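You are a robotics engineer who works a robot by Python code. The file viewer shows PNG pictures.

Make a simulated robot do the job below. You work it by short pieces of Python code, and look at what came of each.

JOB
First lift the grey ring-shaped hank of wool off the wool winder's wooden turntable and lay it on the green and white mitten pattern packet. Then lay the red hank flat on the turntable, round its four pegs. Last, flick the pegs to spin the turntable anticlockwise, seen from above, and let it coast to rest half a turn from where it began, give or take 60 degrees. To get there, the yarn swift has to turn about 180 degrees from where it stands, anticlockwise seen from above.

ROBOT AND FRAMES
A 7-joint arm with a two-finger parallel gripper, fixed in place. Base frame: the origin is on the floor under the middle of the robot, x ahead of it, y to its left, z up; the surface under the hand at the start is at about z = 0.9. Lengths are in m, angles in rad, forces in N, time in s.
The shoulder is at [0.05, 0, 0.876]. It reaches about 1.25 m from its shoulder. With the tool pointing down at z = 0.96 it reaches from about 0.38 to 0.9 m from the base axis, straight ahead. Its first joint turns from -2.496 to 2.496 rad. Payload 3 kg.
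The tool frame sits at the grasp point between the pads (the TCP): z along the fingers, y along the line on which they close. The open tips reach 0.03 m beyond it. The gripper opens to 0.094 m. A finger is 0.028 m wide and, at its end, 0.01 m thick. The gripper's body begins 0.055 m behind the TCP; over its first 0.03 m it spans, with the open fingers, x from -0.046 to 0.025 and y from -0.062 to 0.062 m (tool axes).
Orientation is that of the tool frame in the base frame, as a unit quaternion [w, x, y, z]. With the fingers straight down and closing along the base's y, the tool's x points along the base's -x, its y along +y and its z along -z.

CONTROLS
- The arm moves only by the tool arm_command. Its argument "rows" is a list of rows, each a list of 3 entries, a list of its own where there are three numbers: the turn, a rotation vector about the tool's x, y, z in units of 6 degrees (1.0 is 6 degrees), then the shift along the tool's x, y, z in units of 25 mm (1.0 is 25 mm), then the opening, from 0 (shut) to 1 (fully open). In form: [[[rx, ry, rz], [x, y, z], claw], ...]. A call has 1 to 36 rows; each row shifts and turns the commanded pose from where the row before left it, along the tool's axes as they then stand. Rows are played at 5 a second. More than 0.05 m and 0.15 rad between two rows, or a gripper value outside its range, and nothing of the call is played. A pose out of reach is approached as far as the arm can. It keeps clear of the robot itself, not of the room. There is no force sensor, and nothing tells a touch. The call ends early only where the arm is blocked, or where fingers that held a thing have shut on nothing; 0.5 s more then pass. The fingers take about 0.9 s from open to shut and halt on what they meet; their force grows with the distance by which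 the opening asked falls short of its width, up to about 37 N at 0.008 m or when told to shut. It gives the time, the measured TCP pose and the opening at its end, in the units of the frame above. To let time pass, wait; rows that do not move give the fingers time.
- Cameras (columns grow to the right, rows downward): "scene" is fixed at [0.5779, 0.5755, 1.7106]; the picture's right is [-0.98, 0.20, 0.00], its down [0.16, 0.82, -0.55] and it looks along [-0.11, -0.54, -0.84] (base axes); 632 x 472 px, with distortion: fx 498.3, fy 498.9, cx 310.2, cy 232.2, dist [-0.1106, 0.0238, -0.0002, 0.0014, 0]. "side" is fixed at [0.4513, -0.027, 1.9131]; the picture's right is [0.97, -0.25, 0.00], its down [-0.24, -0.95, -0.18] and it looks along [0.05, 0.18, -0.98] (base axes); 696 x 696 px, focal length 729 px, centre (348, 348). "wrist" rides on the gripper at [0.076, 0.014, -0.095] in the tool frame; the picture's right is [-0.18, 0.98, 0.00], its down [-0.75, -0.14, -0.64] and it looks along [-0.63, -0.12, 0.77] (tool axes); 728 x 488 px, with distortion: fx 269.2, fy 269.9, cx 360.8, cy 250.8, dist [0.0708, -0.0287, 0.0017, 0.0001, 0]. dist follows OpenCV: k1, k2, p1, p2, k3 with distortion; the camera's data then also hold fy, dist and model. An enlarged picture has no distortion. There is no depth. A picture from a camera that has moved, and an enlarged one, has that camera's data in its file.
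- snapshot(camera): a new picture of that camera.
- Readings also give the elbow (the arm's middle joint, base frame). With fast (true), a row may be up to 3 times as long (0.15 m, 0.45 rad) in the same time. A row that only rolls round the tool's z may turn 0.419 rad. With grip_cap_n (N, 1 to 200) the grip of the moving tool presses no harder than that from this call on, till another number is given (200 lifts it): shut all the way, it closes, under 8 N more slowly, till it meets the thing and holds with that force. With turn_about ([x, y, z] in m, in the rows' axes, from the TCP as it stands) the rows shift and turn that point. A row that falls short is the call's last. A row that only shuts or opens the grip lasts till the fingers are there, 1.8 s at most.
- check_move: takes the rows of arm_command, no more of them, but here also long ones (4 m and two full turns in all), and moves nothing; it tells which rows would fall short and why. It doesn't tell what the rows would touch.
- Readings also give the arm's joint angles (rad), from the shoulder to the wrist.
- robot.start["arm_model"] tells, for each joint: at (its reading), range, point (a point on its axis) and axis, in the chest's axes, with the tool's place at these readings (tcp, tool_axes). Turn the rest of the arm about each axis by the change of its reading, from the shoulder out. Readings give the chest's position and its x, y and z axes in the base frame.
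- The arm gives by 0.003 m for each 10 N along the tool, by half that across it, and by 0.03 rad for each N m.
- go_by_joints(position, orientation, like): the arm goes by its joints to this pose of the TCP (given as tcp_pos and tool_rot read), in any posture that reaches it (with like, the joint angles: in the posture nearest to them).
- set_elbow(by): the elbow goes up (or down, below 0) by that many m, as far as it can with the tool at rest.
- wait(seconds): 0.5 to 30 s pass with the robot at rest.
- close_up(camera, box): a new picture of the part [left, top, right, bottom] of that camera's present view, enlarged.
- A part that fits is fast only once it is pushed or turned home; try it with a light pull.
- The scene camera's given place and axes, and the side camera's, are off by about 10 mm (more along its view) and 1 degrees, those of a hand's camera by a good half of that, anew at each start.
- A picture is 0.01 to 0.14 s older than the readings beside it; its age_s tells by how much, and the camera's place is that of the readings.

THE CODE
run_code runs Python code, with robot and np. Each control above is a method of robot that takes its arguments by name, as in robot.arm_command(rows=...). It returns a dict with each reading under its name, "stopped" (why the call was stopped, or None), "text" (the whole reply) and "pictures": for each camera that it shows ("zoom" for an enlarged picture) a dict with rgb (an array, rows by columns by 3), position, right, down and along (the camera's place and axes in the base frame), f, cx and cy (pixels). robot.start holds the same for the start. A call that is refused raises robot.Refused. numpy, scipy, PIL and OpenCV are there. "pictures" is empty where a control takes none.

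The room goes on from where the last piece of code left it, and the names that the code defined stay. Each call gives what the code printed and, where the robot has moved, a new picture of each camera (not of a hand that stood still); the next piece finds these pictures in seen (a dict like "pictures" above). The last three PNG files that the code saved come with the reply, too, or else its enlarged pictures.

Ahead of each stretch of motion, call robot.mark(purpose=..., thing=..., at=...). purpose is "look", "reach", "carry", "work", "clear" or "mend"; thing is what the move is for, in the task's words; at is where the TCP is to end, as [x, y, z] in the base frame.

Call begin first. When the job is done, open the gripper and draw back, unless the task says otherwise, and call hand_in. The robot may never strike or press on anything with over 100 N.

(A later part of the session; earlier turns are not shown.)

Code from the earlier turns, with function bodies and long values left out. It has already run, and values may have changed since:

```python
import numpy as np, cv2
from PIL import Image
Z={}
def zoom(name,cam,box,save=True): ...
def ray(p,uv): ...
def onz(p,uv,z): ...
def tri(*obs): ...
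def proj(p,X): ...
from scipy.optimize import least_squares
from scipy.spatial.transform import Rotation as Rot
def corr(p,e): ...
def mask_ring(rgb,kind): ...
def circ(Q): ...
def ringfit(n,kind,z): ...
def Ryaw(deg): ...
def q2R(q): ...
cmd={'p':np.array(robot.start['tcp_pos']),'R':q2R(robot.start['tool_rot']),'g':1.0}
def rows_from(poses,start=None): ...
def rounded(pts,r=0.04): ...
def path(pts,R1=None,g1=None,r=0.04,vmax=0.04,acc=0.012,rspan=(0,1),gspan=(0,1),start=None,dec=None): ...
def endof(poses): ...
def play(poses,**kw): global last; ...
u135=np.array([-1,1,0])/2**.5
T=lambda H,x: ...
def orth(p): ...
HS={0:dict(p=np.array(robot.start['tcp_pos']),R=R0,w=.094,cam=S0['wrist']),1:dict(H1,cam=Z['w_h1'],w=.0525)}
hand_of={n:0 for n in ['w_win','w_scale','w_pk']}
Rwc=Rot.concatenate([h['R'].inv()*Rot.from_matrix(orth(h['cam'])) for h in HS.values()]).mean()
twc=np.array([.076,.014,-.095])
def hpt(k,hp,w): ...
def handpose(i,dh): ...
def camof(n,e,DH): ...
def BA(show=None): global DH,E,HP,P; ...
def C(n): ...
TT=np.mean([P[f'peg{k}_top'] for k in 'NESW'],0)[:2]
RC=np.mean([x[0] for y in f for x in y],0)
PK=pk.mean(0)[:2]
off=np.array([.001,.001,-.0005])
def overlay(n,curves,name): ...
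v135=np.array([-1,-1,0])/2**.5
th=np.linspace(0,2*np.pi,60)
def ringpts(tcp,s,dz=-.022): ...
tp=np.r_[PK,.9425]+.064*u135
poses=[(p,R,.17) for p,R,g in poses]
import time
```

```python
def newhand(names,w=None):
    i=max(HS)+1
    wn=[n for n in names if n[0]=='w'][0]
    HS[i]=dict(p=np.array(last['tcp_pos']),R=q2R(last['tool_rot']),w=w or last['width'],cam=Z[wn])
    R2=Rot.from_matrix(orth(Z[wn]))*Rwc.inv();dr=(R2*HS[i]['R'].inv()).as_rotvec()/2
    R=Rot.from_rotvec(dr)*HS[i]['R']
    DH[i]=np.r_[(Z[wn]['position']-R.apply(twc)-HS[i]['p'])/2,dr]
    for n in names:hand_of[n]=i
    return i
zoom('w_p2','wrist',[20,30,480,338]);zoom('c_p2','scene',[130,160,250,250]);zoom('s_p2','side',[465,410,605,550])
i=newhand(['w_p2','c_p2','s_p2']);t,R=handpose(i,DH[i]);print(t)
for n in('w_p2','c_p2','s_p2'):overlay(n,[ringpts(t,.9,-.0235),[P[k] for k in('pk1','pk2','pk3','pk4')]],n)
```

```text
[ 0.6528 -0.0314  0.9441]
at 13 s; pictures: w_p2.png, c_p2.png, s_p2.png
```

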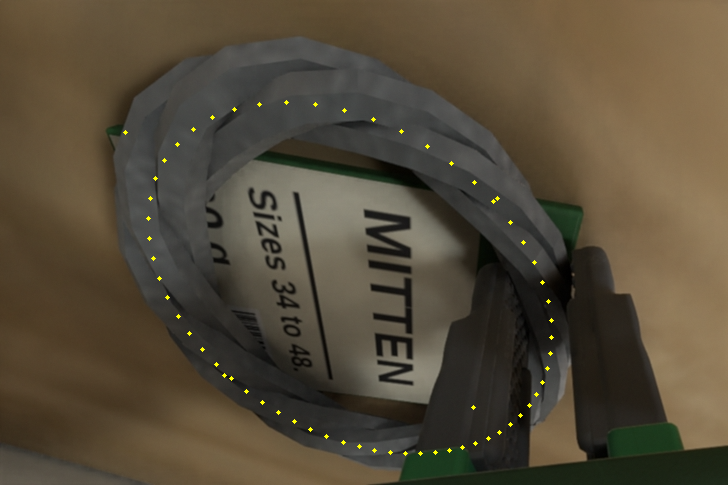

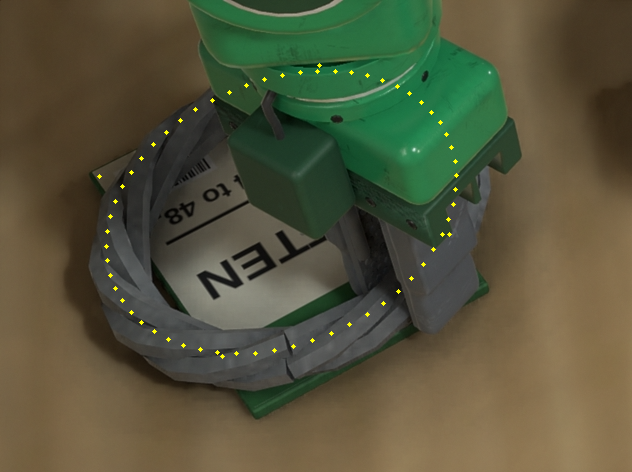

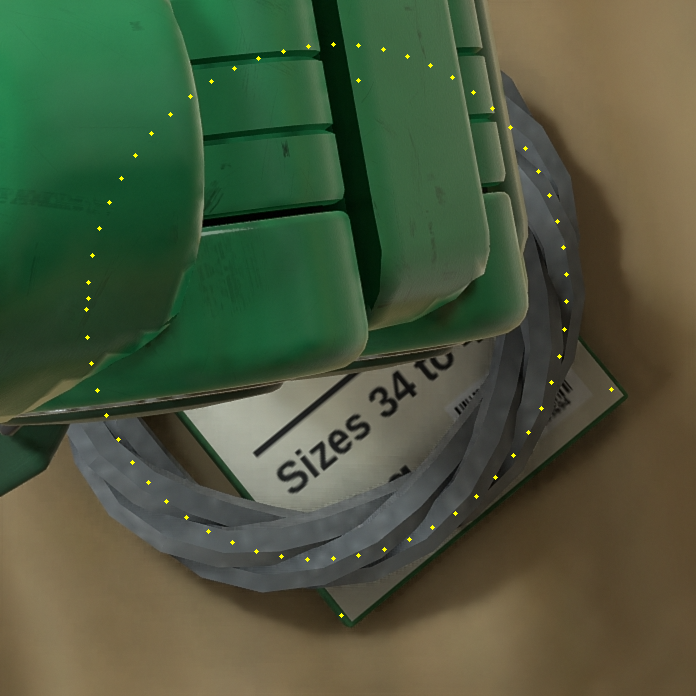

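```python
p0=cmd['p']+[0,0,-.0035]+.003*u135
R45=Ryaw(45)
play([(cmd['p']+[0,0,-.002]+.0015*u135,R45,.17),(p0,R45,.17),(p0,R45,.5)])
robot.mark(purpose='clear',thing='grey hank of wool',at=(p0+[0,0,.04]).tolist())
play(path([p0+[0,0,.04]],vmax=.03,acc=.018))
print(robot.snapshot(camera='wrist')['text'])
tr=np.r_[RC,.934]+.070*u135
robot.mark(purpose='reach',thing='red hank of wool',at=tr.tolist())
play(path([tr+[0,-.03,.05],tr+[0,0,.03]],r=.03,vmax=.045,acc=.012));
zoom('w_r','wrist',[20,10,480,318]);zoom('c_r','scene',[110,295,270,425]);zoom('s_p3','side',[455,395,605,545]);
```

```text
3 rows; time_s: 14.3
tcp_pos: [0.6519, -0.0291, 0.9373]
tool_rot: [0.0, -0.382, 0.924, -0.001]
width: 0.0473
joint angles: [0.11, 0.19, -0.07, 0.407, 0.143, 0.314, -0.902]
elbow: [0.4548, -0.0028, 1.3635]
joints allow a turn about the tool's z of: [4.189, -2.443]
chest position: [-0.0002, -0.0004, 0.9615]
chest axes: [[1.0, 0.0004, -0.0001], [-0.0004, 1.0, 0.0], [0.0001, 0.0, 1.0]] | stopped: None
err mm [ 2.6 -0.2 -1.7] rot deg [-0.11 -0.04 -0.08]
3 rows; time_s: 15.4
tcp_pos: [0.65, -0.0299, 0.9784]
tool_rot: [0.001, -0.382, 0.924, 0.0]
width: 0.0473
joint angles: [0.113, 0.175, -0.068, 0.394, 0.136, 0.347, -0.897]
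elbow: [0.4417, -0.0049, 1.3891]
joints allow a turn about the tool's z of: [4.189, -2.443]
chest position: [-0.0002, -0.0004, 0.9615]
chest axes: [[1.0, 0.0004, -0.0001], [-0.0004, 1.0, 0.0], [0.0001, 0.0, 1.0]] | stopped: None
err mm [ 0.7 -1.  -0.6] rot deg [ 0.04 -0.11 -0.08]
taken
12 rows; time_s: 18.3
tcp_pos: [0.6767, 0.3061, 0.9644]
tool_rot: [0.0, -0.381, 0.925, 0.0]
width: 0.0473
joint angles: [-0.15, 0.251, -0.243, 0.269, 0.363, 0.424, -0.398]
elbow: [0.4585, 0.2173, 1.333]
joints allow a turn about the tool's z of: [3.316, -2.618]
chest position: [-0.0002, -0.0003, 0.9615]
chest axes: [[1.0, 0.0004, -0.0001], [-0.0004, 1.0, -0.0001], [0.0001, 0.0001, 1.0]] | stopped: None
err mm [ 0.1 -1.2  0.4] rot deg [ 0.    0.   -0.23]
at 18 s; pictures: scene, wrist, side, w_r.png, c_r.png, s_p3.png
```

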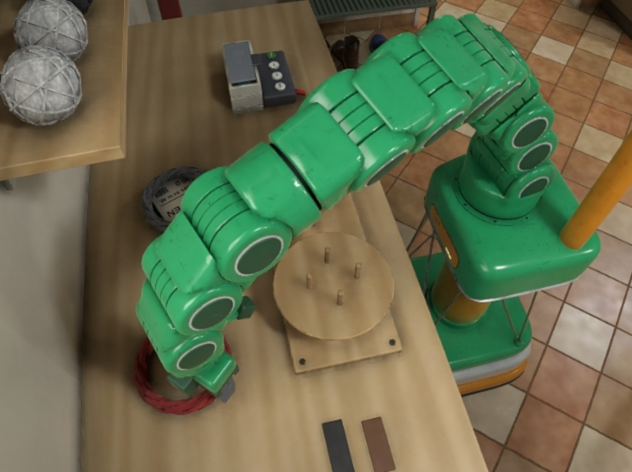

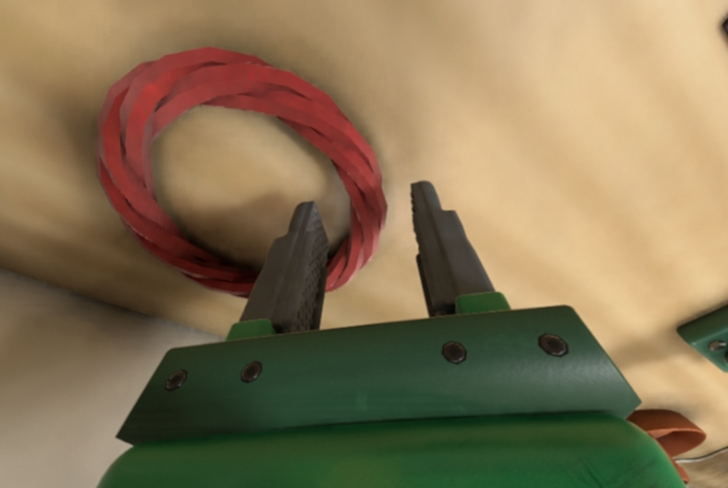

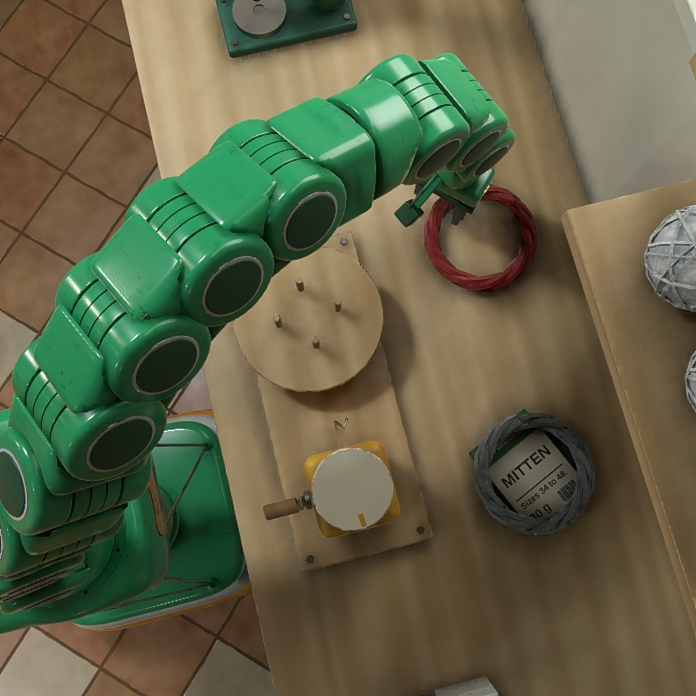

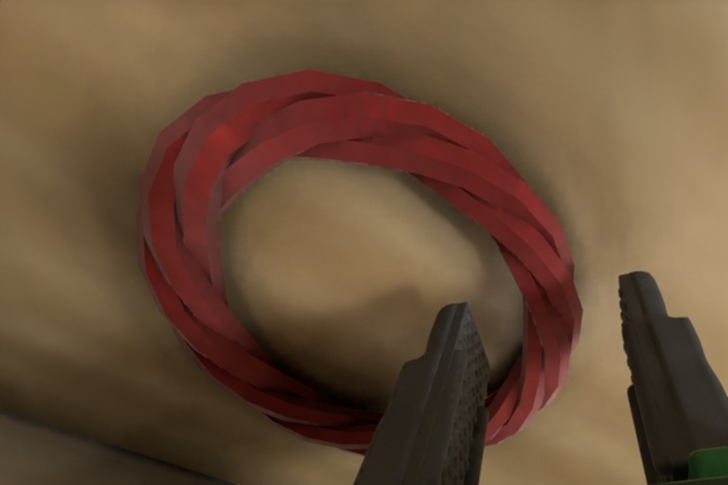

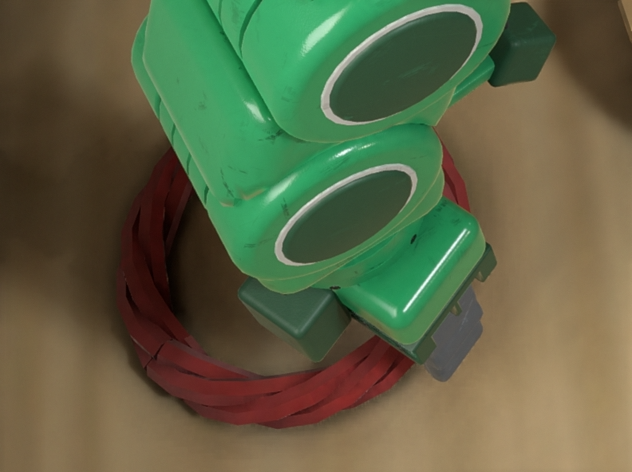

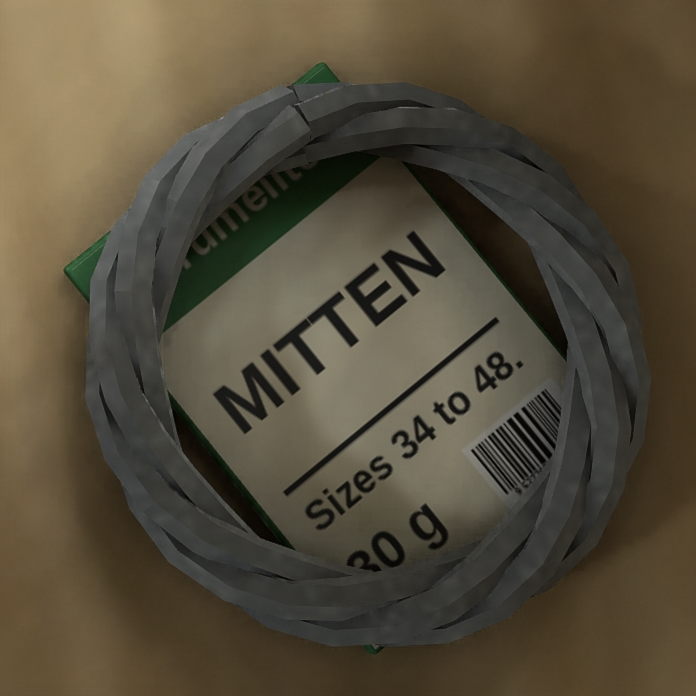

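```python
poses=path([tr+[-.0005,0,0]],vmax=.015,acc=.008)
poses.append((poses[-1][0],R45,.16))
play(poses)
robot.mark(purpose='carry',thing='red hank of wool',at=(np.r_[TT,1.001]+.064*u135).tolist())
play(path([cmd['p']+[-.01,0,.07]],vmax=.025,acc=.008));
zoom('w_r2','wrist',[20,10,480,318]);zoom('c_r2','scene',[110,275,290,425]);zoom('s_r2','side',[405,140,565,300]);
i=newhand(['w_r2','c_r2','s_r2']);t,R=handpose(i,DH[i]);print(t)
for n in('w_r2','c_r2','s_r2'):overlay(n,[ringpts(t,.8,-.0235)],n)
```

```text
5 rows; time_s: 21.5
tcp_pos: [0.6773, 0.3075, 0.9319]
tool_rot: [0.001, -0.381, 0.925, 0.0]
width: 0.0225
joint angles: [-0.159, 0.26, -0.244, 0.279, 0.367, 0.4, -0.401]
elbow: [0.4628, 0.2207, 1.3155]
joints allow a turn about the tool's z of: [3.316, -2.618]
chest position: [-0.0002, -0.0003, 0.9615]
chest axes: [[1.0, 0.0004, -0.0001], [-0.0004, 1.0, -0.0001], [0.0001, 0.0001, 1.0]] | stopped: None
err mm [ 1.2  0.2 -2.1] rot deg [ 0.04 -0.11 -0.23]
6 rows; time_s: 23.1
tcp_pos: [0.6676, 0.3078, 1.0042]
tool_rot: [0.001, -0.381, 0.925, 0.001]
width: 0.0209
joint angles: [-0.161, 0.234, -0.232, 0.264, 0.361, 0.449, -0.393]
elbow: [0.4371, 0.214, 1.3556]
joints allow a turn about the tool's z of: [3.316, -2.618]
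chest position: [-0.0002, -0.0003, 0.9615]
chest axes: [[1.0, 0.0004, -0.0001], [-0.0004, 1.0, -0.0001], [0.0001, 0.0001, 1.0]] | stopped: None
err mm [1.5 0.5 0.2] rot deg [ 0.15 -0.06 -0.23]
[0.6673 0.3072 1.0036]
at 23 s; pictures: scene, wrist, side, w_r2.png, c_r2.png, s_r2.png
```

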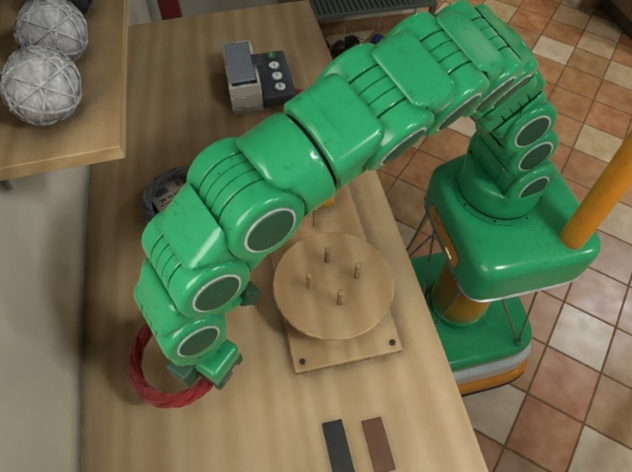

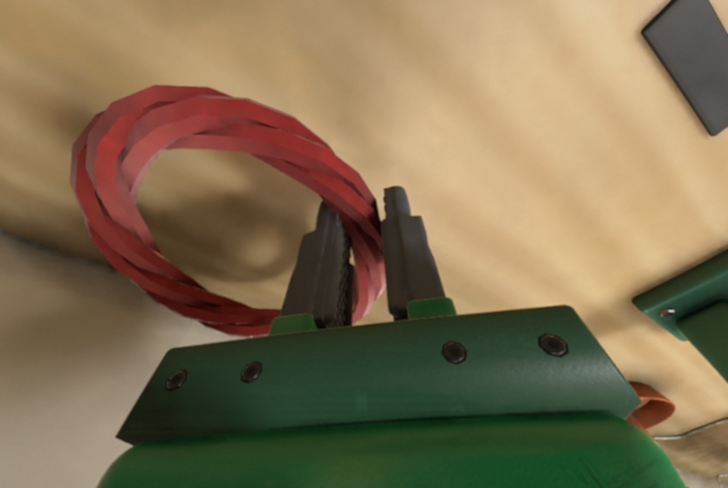

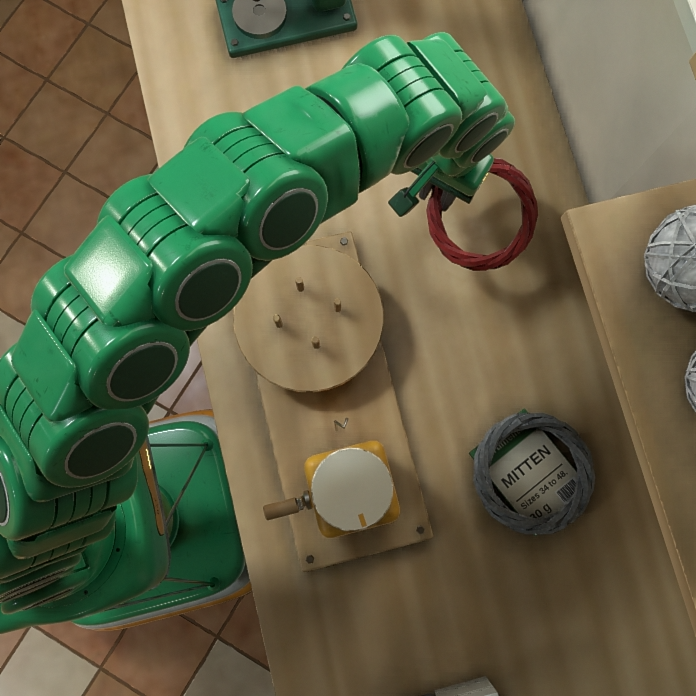

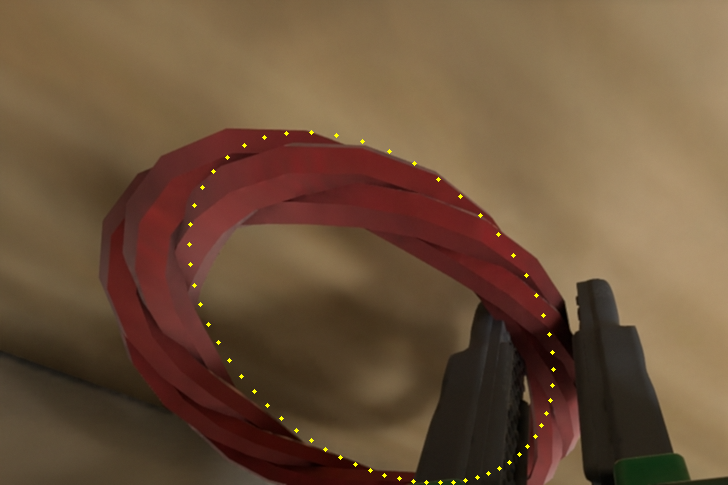

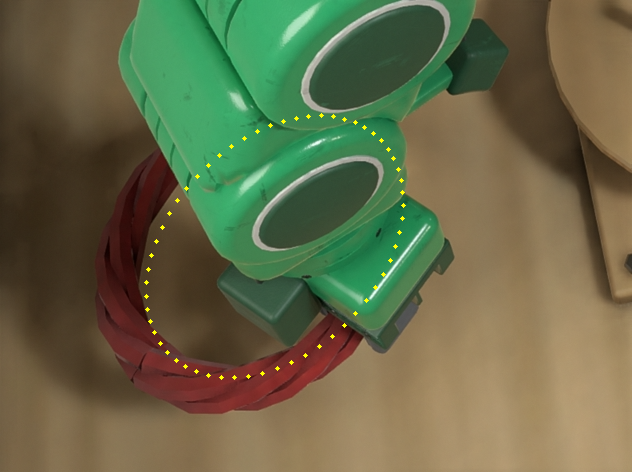

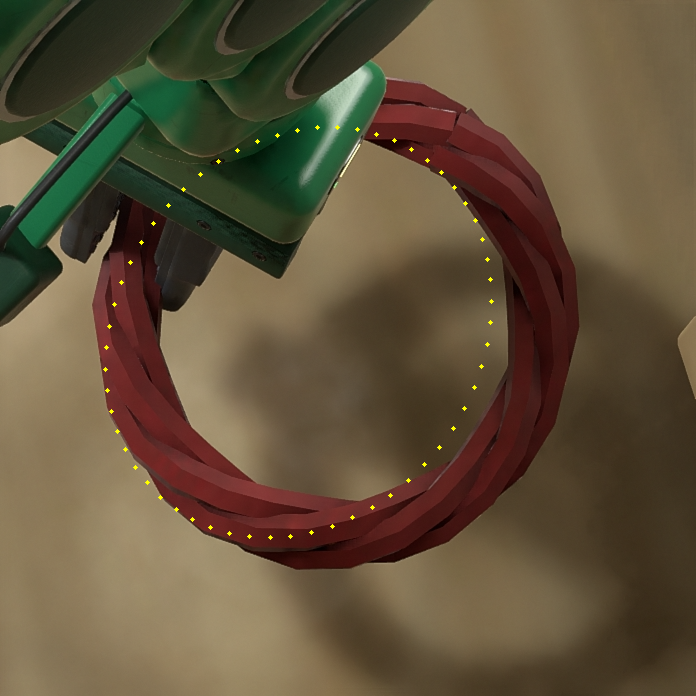

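```python
def edgepts(n,step=6):
    rgb=Z[n]['rgb'];a=cv2.GaussianBlur(rgb,(3,3),0).astype(float);R_,G,B=a[...,0],a[...,1],a[...,2]
    m=((R_>1.55*G)&(B>0.82*G)&(R_>30)).astype(np.uint8)
    m=cv2.morphologyEx(m,cv2.MORPH_CLOSE,np.ones((7,7),np.uint8));m=cv2.morphologyEx(m,cv2.MORPH_OPEN,np.ones((3,3),np.uint8))
    occ=((R_<1.22*G)&((B>0.78*G)|(G>R_))).astype(np.uint8);occ=cv2.dilate(cv2.morphologyEx(occ,cv2.MORPH_OPEN,np.ones((3,3),np.uint8)),np.ones((21,21),np.uint8))
    cs,_=cv2.findContours(m,cv2.RETR_LIST,cv2.CHAIN_APPROX_NONE);h,w=m.shape
    return np.array([q for c in cs if cv2.contourArea(c)>1500 for q in c[::step,0] if not occ[q[1],q[0]] and 3<q[0]<w-4 and 3<q[1]<h-4])
TH=np.linspace(0,2*np.pi,720,endpoint=False)
def torus(x):
    Rr=Rot.from_rotvec([x[3],x[4],0]);return x[:3]+Rr.apply(.07*x[5]*np.outer(np.cos(TH),u135)+.07*x[6]*np.outer(np.sin(TH),v135))
def fit_torus(ns,c0):
    rays=[ray(C(n),uv) for n in ns for uv in edgepts(n)]
    O=np.array([r[0] for r in rays]);D=np.array([r[1] for r in rays])
    def res(x):
        V=torus(x)[None]-O[:,None];d=np.sqrt(((V**2).sum(2)-(V*D[:,None]).sum(2)**2).min(1));return (d-x[7])/.001
    s=least_squares(res,np.r_[c0,0,0,.97,1,.0102],loss='cauchy',x_scale=[.01]*3+[.1]*4+[.01])
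    print(len(rays),'rays; rms mm',np.median(np.abs(s.fun)),'x',s.x,'tilt deg',np.degrees(s.x[3:5]))
    for n in ns:overlay(n,[torus(s.x)[::12]],n)
    return s.x
xr=fit_torus(['w_r2','c_r2','s_r2'],t-.066*u135-.011*v135+[0,0,-.024])
d=xr[:3]-t;print(d,d@u135,d@v135,torus(xr)[:,2].min(),torus(xr)[:,2].max())
```

```text
741 rays; rms mm 0.8497130023939724 x [ 0.7179  0.2678  0.9844 -0.0313  0.0737  0.9137  1.0212  0.009 ] tilt deg [-1.7908  4.2215]
[ 0.0506 -0.0394 -0.0192] -0.06364132290095072 -0.007904164999179047 0.9787610936157404 0.9900293027560872
at 23 s; pictures: w_r2.png, c_r2.png, s_r2.png
```

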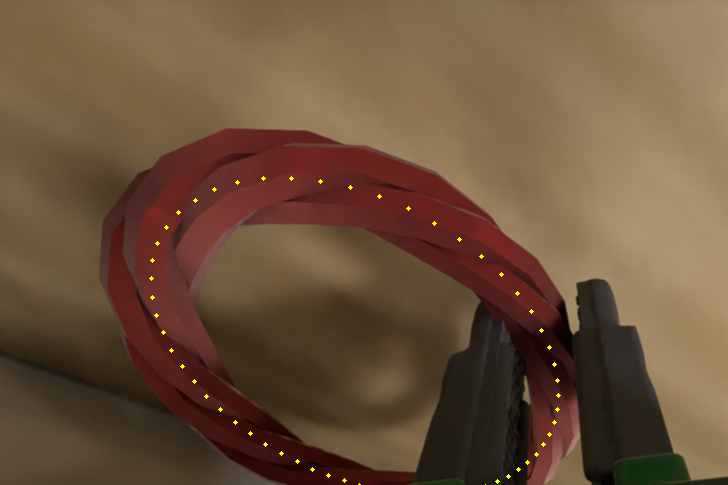

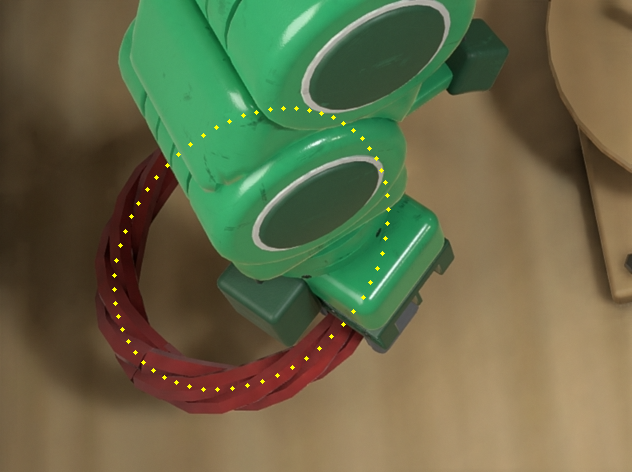

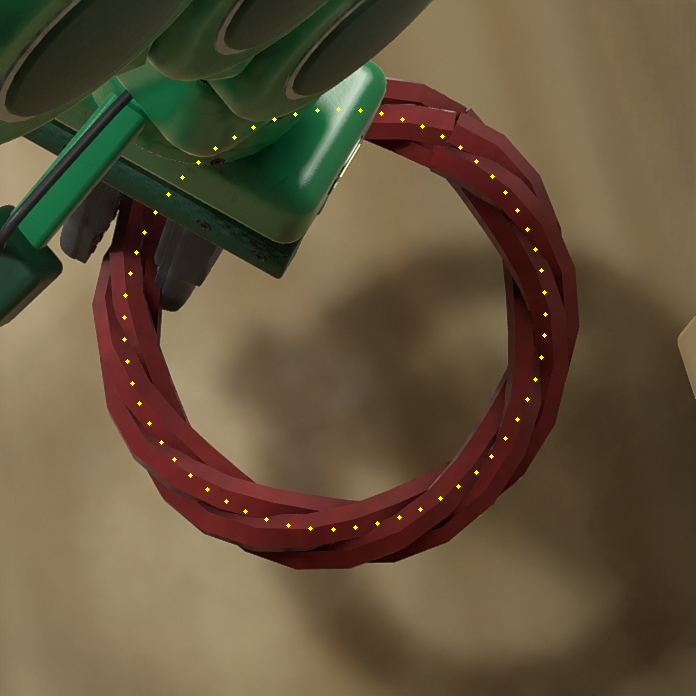

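```python
Rp=Ryaw(36);dr_=Rot.from_euler('z',-9,degrees=True).apply(d)
e_=dr_[:2]/np.linalg.norm(dr_[:2])
tq=np.r_[TT-.066*e_,1.062];print(tq)
play(path([cmd['p']+[-.05,-.012,.07],tq+[.02,.005,.012],tq-[.001,0,0]],R1=Rp,r=[.06,.02],vmax=.032,acc=.008));
zoom('w_r3','wrist',[20,10,480,318]);zoom('c_r3','scene',[255,200,415,350]);zoom('s_r3','side',[215,215,405,405]);
i=newhand(['w_r3','c_r3','s_r3']);t,R=handpose(i,DH[i]);print(t)
xr=fit_torus(['w_r3','c_r3','s_r3'],t+dr_)
d=xr[:3]-t;print(d,xr[:2]-TT,torus(xr)[:,2].min(),torus(xr)[:,2].max())
```

```text
[0.4142 0.2388 1.062 ]
13 rows; time_s: 26.2
tcp_pos: [0.4151, 0.2391, 1.0615]
tool_rot: [-0.001, -0.309, 0.951, 0.0]
width: 0.0182
joint angles: [-0.424, 0.017, -0.25, 0.501, 0.552, 0.38, -0.424]
elbow: [0.1945, 0.1937, 1.4551]
joints allow a turn about the tool's z of: [0.698, -3.491]
chest position: [-0.0003, -0.0003, 0.9615]
chest axes: [[1.0, 0.0004, 0.0], [-0.0004, 1.0, -0.0001], [0.0, 0.0001, 1.0]] | stopped: None
err mm [ 1.9  0.3 -0.5] rot deg [-0.04  0.11  0.  ]
[0.4144 0.2386 1.0609]
770 rays; rms mm 2.378847258587885 x [ 0.4574  0.1898  1.0426 -0.054   0.0094  0.9339  1.0289  0.0089] tilt deg [-3.0915  0.5388]
[ 0.0429 -0.0488 -0.0184] [-0.0019 -0.0008] 1.0387338214949229 1.0463860123919568
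at 26 s; pictures: scene, wrist, side, w_r3.png, c_r3.png, s_r3.png
```

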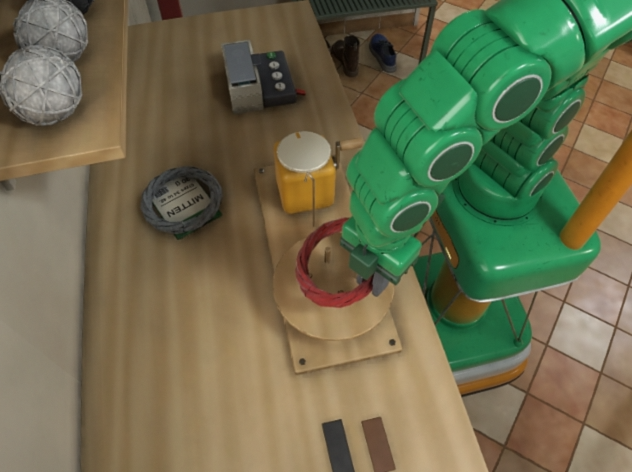

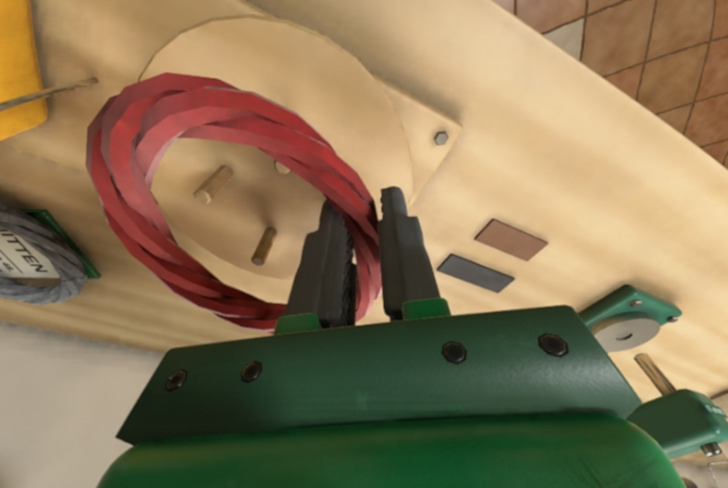

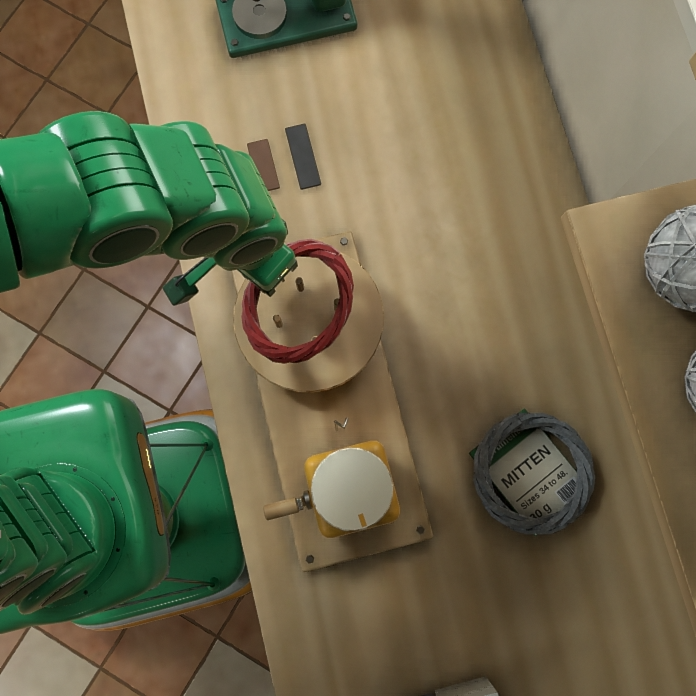

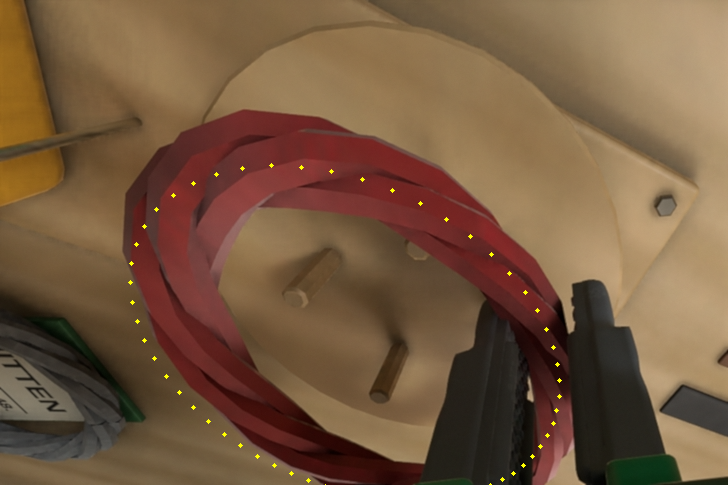

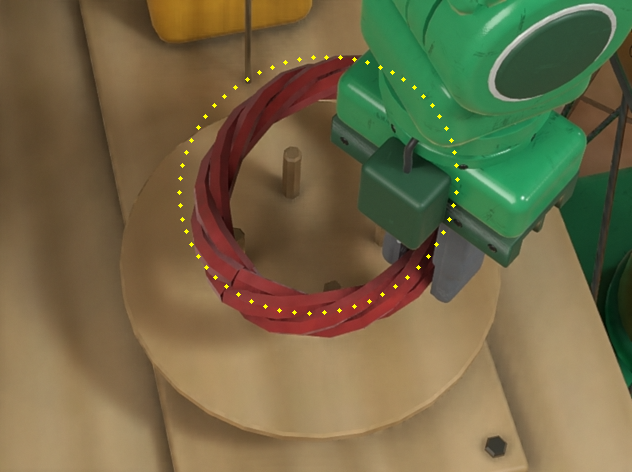

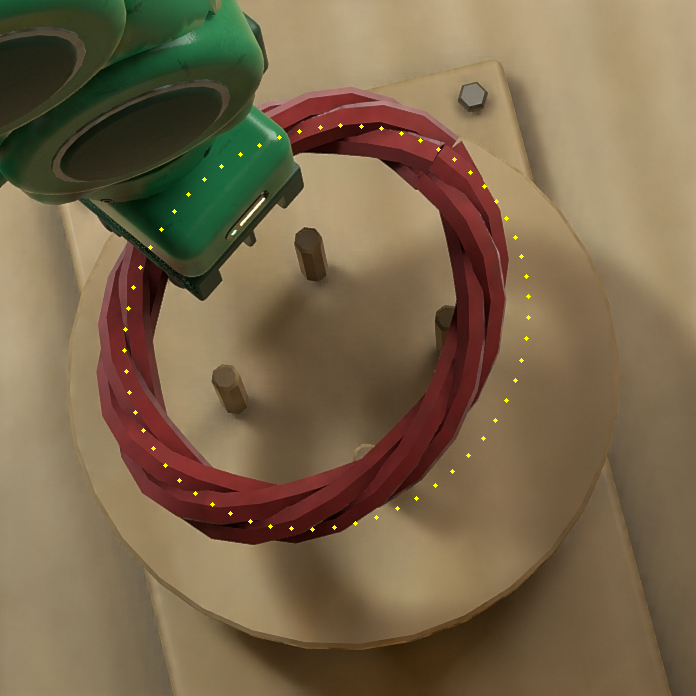

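```python
def torus(x):
    Rr=Rot.from_rotvec([x[3],x[4],0])*Rot.from_euler('z',x[8]);return x[:3]+Rr.apply(.07*x[5]*np.outer(np.cos(TH),u135)+.07*x[6]*np.outer(np.sin(TH),v135))
def fit_torus(ns,c0,s0=.82):
    rays=[ray(C(n),uv) for n in ns for uv in edgepts(n)]
    O=np.array([r[0] for r in rays]);D=np.array([r[1] for r in rays])
    def res(x):
        V=torus(x)[None]-O[:,None];d=np.sqrt(((V**2).sum(2)-(V*D[:,None]).sum(2)**2).min(1));return np.r_[(d-x[7])/.001,x[8]/.2]
    s=least_squares(res,np.r_[c0,0,0,s0,1,.0095,-.1],loss='soft_l1',x_scale=[.01]*3+[.1]*4+[.01,.1])
    print(len(rays),'rays; med mm',np.median(np.abs(s.fun)),'x',s.x,'tilt deg',np.degrees(s.x[3:5]))
    for n in ns:overlay(n,[torus(s.x)[::12]],n)
    return s.x
xr=fit_torus(['w_r3','c_r3','s_r3'],t+[.037,-.044,-.021])
PEG={k:P[f'peg{k}_top'][:2] for k in 'NESW'}
print(xr[:3]-t,xr[:2]-TT,torus(xr)[:,2].min()-t[2],torus(xr)[:,2].max()-t[2])
print({k:round(np.linalg.norm(torus(xr)[:,:2]-v,axis=1).min()-.015,4) for k,v in PEG.items()})
```

```text
770 rays; med mm 0.9062027784254058 x [ 0.4507  0.1957  1.0416 -0.0159  0.0593  0.8007  1.006   0.0085  0.0449] tilt deg [-0.9129  3.4   ]
[ 0.0363 -0.0429 -0.0193] [-0.0086  0.0051] -0.0233550486918932 -0.0151783047613403
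{'N': np.float64(0.0139), 'E': np.float64(-0.0041), 'S': np.float64(-0.0011), 'W': np.float64(0.0152)}
at 26 s; pictures: w_r3.png, c_r3.png, s_r3.png
```

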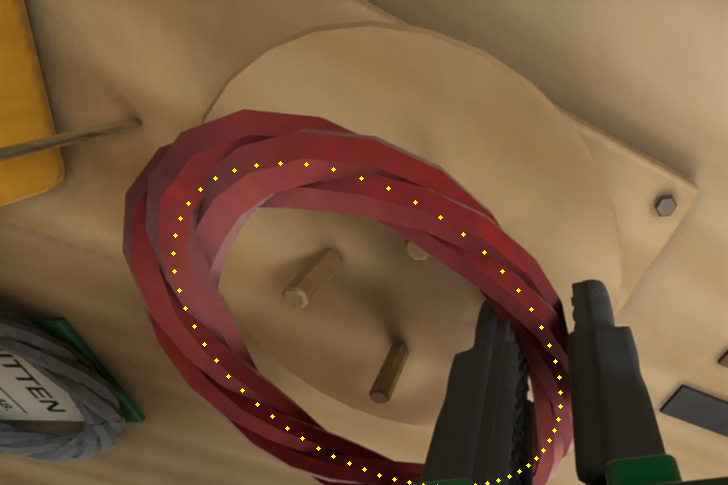

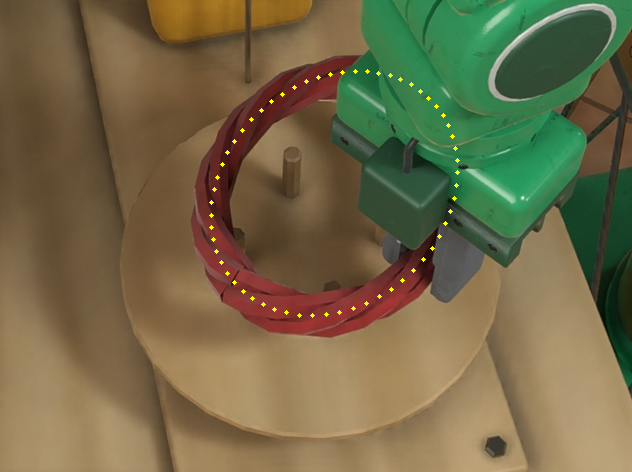

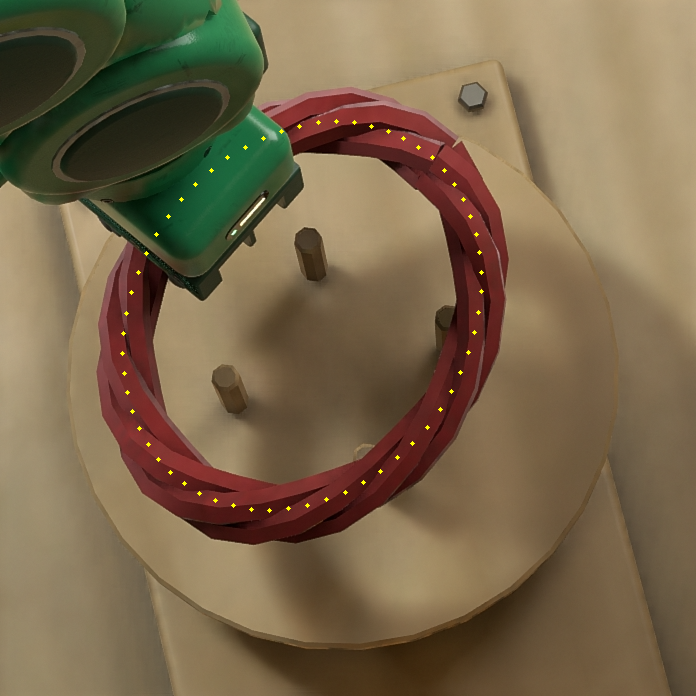

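```python
b=cmd['p']+np.r_[TT-xr[:2],0]-.0007*u135
zs=[(1.057,.6,0,.16),(1.047,1,0,.16),(1.035,1,0,.16),(1.023,1,0,.16),(1.013,1,0,.16),(1.006,1,.001,.16),(1.003,1,.003,.205),(1.0015,1,.006,.205),(1.001,1,.009,.205)]
a=cmd['p'].copy()
poses=[(np.r_[(a+(b-a)*f+u135*o)[:2],z],Rp,g) for z,f,o,g in zs]
play(poses);
zoom('w_r4','wrist',[20,10,480,318]);zoom('c_r4','scene',[255,210,415,360]);zoom('s_r4','side',[215,225,405,415]);
i=newhand(['w_r4','c_r4','s_r4']);t,R=handpose(i,DH[i]);print(t)
xr=fit_torus(['w_r4','c_r4','s_r4'],np.r_[TT,.979],.93);print(xr[:2]-TT)
print({k:round(np.linalg.norm(torus(xr)[:,:2]-v,axis=1).min()-.015,4) for k,v in PEG.items()})
```

```text
9 rows; time_s: 28.8
tcp_pos: [0.4176, 0.2411, 0.9994]
tool_rot: [0.0, -0.309, 0.951, 0.0]
width: 0.0199
joint angles: [-0.476, 0.045, -0.225, 0.532, 0.56, 0.314, -0.438]
elbow: [0.2258, 0.2006, 1.4276]
joints allow a turn about the tool's z of: [1.396, -3.665]
chest position: [-0.0003, -0.0003, 0.9615]
chest axes: [[1.0, 0.0004, 0.0], [-0.0004, 1.0, -0.0001], [0.0, 0.0001, 1.0]] | stopped: None
err mm [ 1.7  1.5 -1.6] rot deg [0. 0. 0.]
[0.4171 0.2402 0.999 ]
708 rays; med mm 0.7881997322809908 x [ 0.4597  0.1945  0.9795 -0.0049  0.0268  0.8926  1.0024  0.0091  0.038 ] tilt deg [-0.2801  1.5343]
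[0.0004 0.0039]
{'N': np.float64(0.0148), 'E': np.float64(0.01), 'S': np.float64(0.0072), 'W': np.float64(0.0105)}
at 29 s; pictures: scene, wrist, side, w_r4.png, c_r4.png, s_r4.png
```

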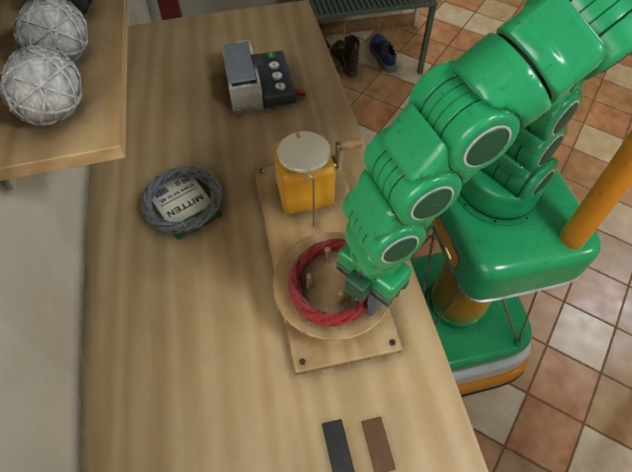

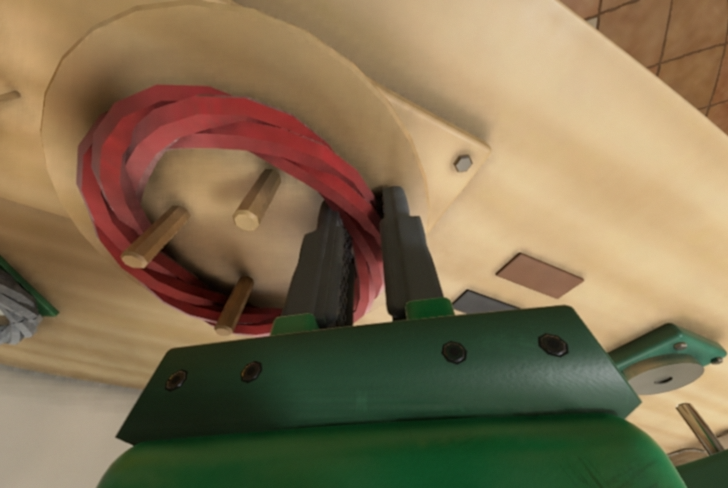

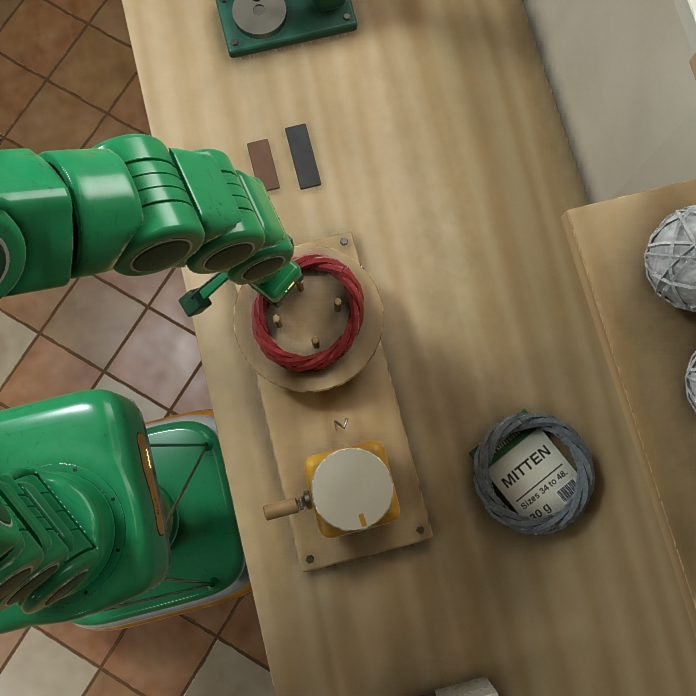

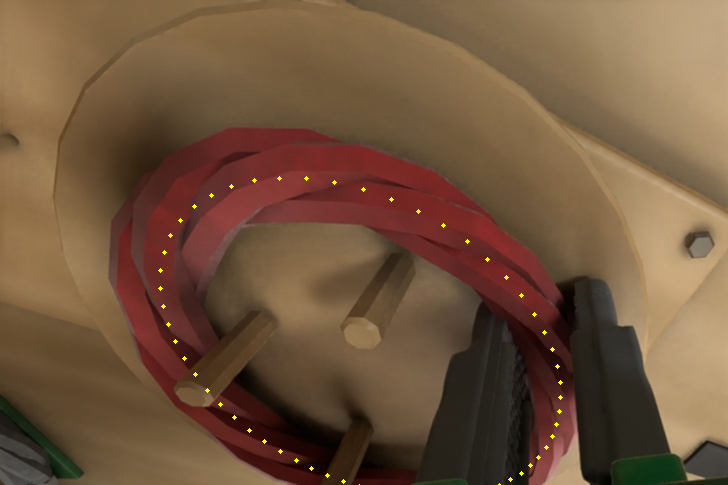

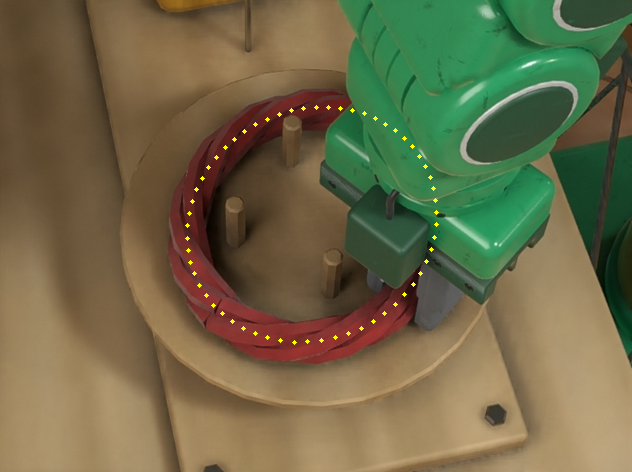

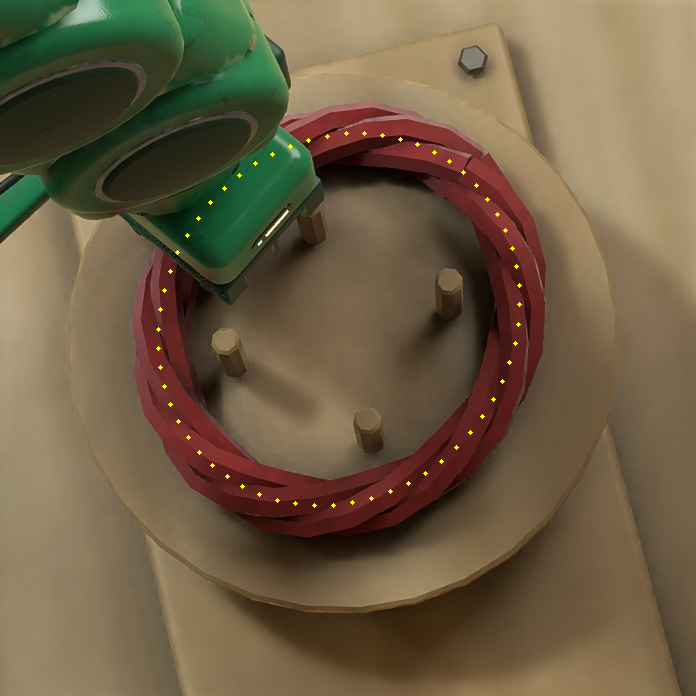

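```python
print(last['pictures'].keys())
a=cmd['p']+[-.002,.001,0]
robot.mark(purpose='clear',thing='red hank of wool',at=[a[0],a[1],1.029])
play([(a,Rp,.28),(a,Rp,.42),(a+[0,0,.006],Rp,.42),(a+[0,0,.019],Rp,.42),(a+[0,0,.029],Rp,.42)],grip_cap_n=200)
zoom('c_r5','scene',[255,210,415,360])
fs=np.array([.406,.255,1.0275])
robot.mark(purpose='reach',thing='turntable pegs',at=fs.tolist())
play(path([fs],R1=Ryaw(12),g1=0,vmax=.005,acc=.005));
zoom('w_r6','wrist',[20,10,480,318]);zoom('c_r6','scene',[255,210,415,360]);zoom('s_r6','side',[215,225,405,415]);zoom('s_win6','side',[250,395,450,595],False)
i=newhand(['w_r6','c_r6','s_r6']);t,R=handpose(i,DH[i]);print(t)
xr=fit_torus(['w_r6','c_r6','s_r6'],np.r_[TT,.978],1);print(xr[:2]-TT)
```

```text
dict_keys([])
5 rows; time_s: 30.2
tcp_pos: [0.4139, 0.2417, 1.0293]
tool_rot: [0.0, -0.309, 0.951, -0.001]
width: 0.0399
joint angles: [-0.459, 0.031, -0.234, 0.518, 0.548, 0.346, -0.422]
elbow: [0.2089, 0.2022, 1.4397]
joints allow a turn about the tool's z of: [1.047, -3.665]
chest position: [-0.0003, -0.0003, 0.9615]
chest axes: [[1.0, 0.0004, 0.0], [-0.0004, 1.0, -0.0001], [0.0, 0.0001, 1.0]] | stopped: None
err mm [ 0.   1.1 -0.7] rot deg [-0.11 -0.04  0.  ]
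5 rows; time_s: 31.6
tcp_pos: [0.4075, 0.257, 1.0272]
tool_rot: [0.002, -0.103, 0.995, -0.002]
width: 0.0
joint angles: [-0.449, 0.028, -0.326, 0.513, 0.733, 0.372, -0.072]
elbow: [0.1889, 0.2298, 1.4254]
joints allow a turn about the tool's z of: [0.524, -4.014]
chest position: [-0.0003, -0.0003, 0.9615]
chest axes: [[1.0, 0.0004, 0.0], [-0.0004, 1.0, -0.0001], [0.0, 0.0001, 1.0]] | stopped: None
err mm [ 1.5  2.  -0.3] rot deg [-0.2  -0.25 -0.18]
[0.407  0.2571 1.0266]
720 rays; med mm 0.6817720690762019 x [ 0.4657  0.1893  0.9783  0.0043 -0.0045  0.9973  0.9998  0.01   -0.0054] tilt deg [ 0.2484 -0.2606]
[ 0.0065 -0.0013]
at 32 s; pictures: scene, wrist, side, w_r6.png, c_r6.png, s_r6.png
```

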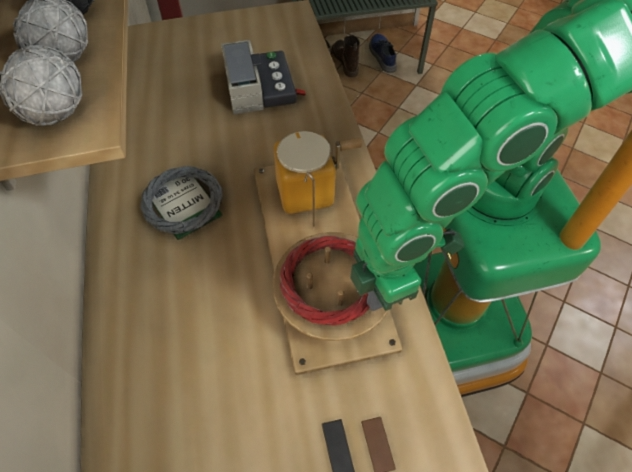

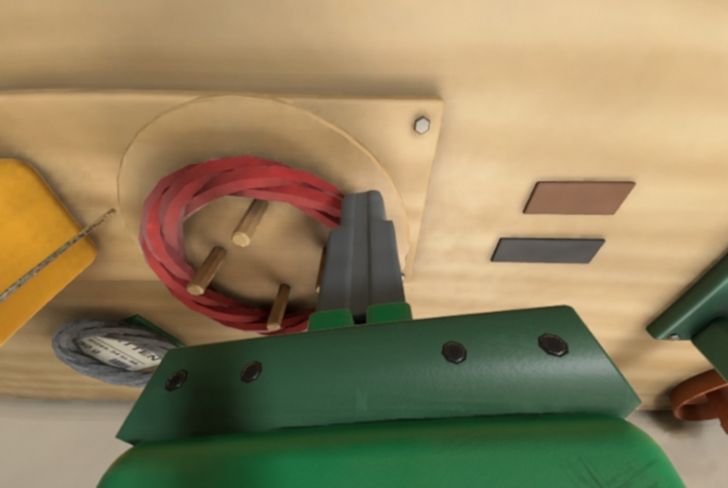

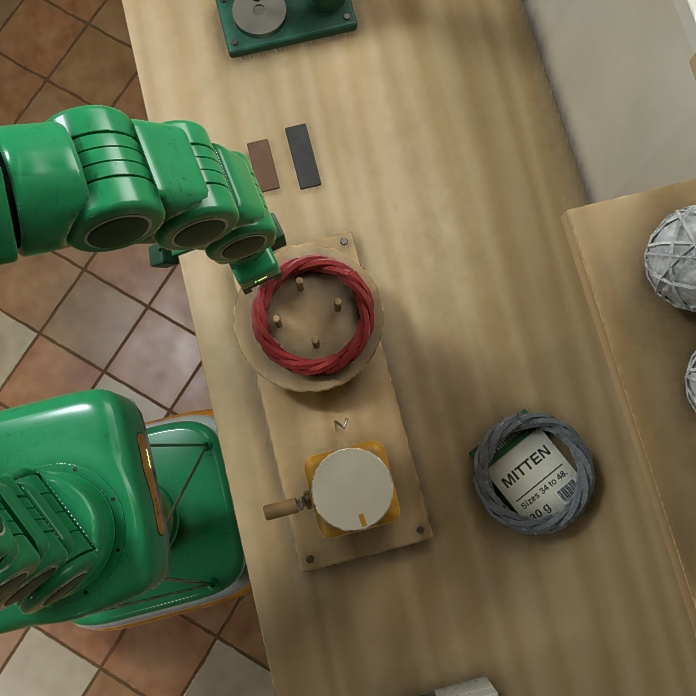

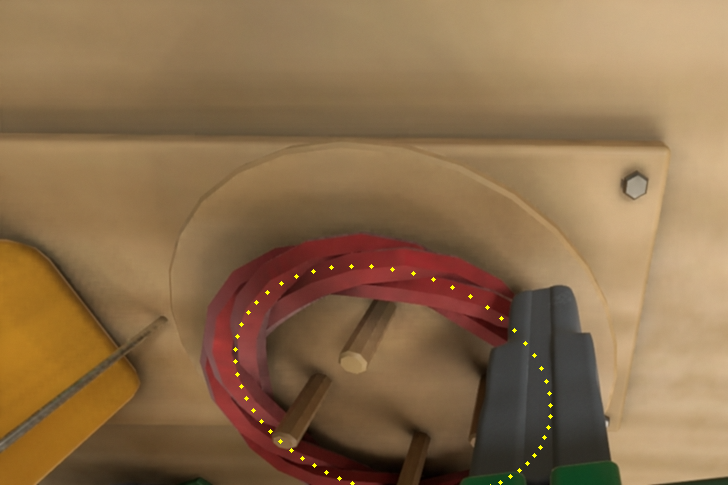

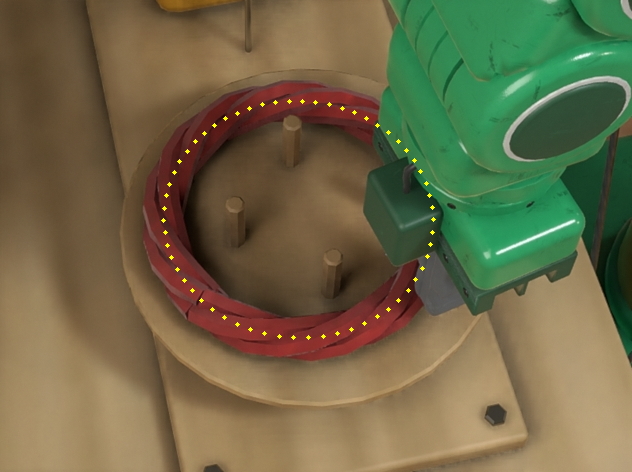

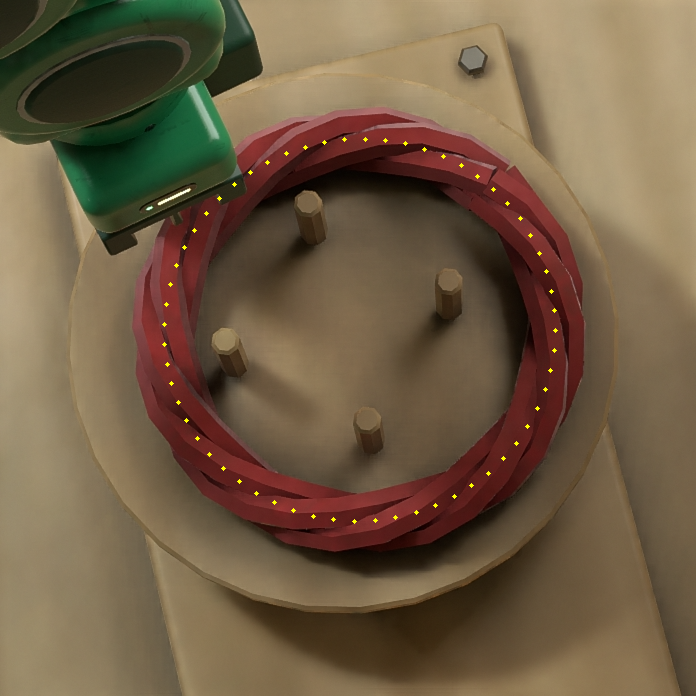

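```python
a=cmd['p'].copy();Rf=Ryaw(12)
poses=[(a+[0,-.028*k,-.001],Rf,0) for k in range(1,5)]
print(robot.check_move(rows=rows_from(poses))['text'])
robot.mark(purpose='work',thing='turntable pegs',at=poses[-1][0].tolist())
def watch(n=14):
    fr=[];t0=time.time()
    for k in range(n):
        ta=time.time();p=robot.snapshot(camera='scene')['pictures']['scene'];fr.append((ta-t0,time.time()-t0,p))
    return fr
tA=time.time()
last=robot.arm_command(rows=rows_from(poses));tB=time.time()
fr=watch()
cmd.update(endof(poses));print(tB-tA,last['text'],last['stopped'])
print([(round(a_,2),round(b_,2),p['age_s']) for a_,b_,p in fr])
def sheet(fr,name):
    ims=[cv2.resize(p['rgb'][225:345,270:400],None,fx=2.5,fy=2.5,interpolation=cv2.INTER_CUBIC) for _,_,p in fr[:11]+fr[-1:]]
    Image.fromarray(np.vstack([np.hstack(ims[i:i+4]) for i in(0,4,8)])).save(name)
sheet(fr,'sheet.png')
zoom('c_f1','scene',[255,210,415,360]);zoom('s_f1','side',[215,225,405,415]);
```

```text
every row is in reach
0.4831416606903076 time_s: 32.9
tcp_pos: [0.4073, 0.1438, 1.0263]
tool_rot: [0.001, -0.103, 0.995, 0.0]
width: 0.0
joint angles: [-0.3, -0.005, -0.253, 0.562, 0.611, 0.335, -0.274]
elbow: [0.1992, 0.1548, 1.4457]
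joints allow a turn about the tool's z of: [0.524, -3.84]
chest position: [-0.0003, -0.0004, 0.9615]
chest axes: [[1.0, 0.0004, 0.0], [-0.0004, 1.0, -0.0001], [0.0, 0.0001, 1.0]] None
[(0.0, 0.69, 0.089), (0.69, 1.02, 0.089), (1.02, 1.39, 0.089), (1.39, 1.7, 0.089), (1.7, 2.09, 0.089), (2.09, 2.59, 0.089), (2.59, 3.0, 0.089), (3.0, 3.31, 0.089), (3.31, 3.78, 0.089), (3.78, 4.27, 0.089), (4.27, 4.58, 0.089), (4.58, 4.93, 0.089), (4.93, 5.23, 0.089), (5.23, 5.51, 0.089)]
at 33 s; pictures: scene, wrist, side, sheet.png, c_f1.png, s_f1.png
```

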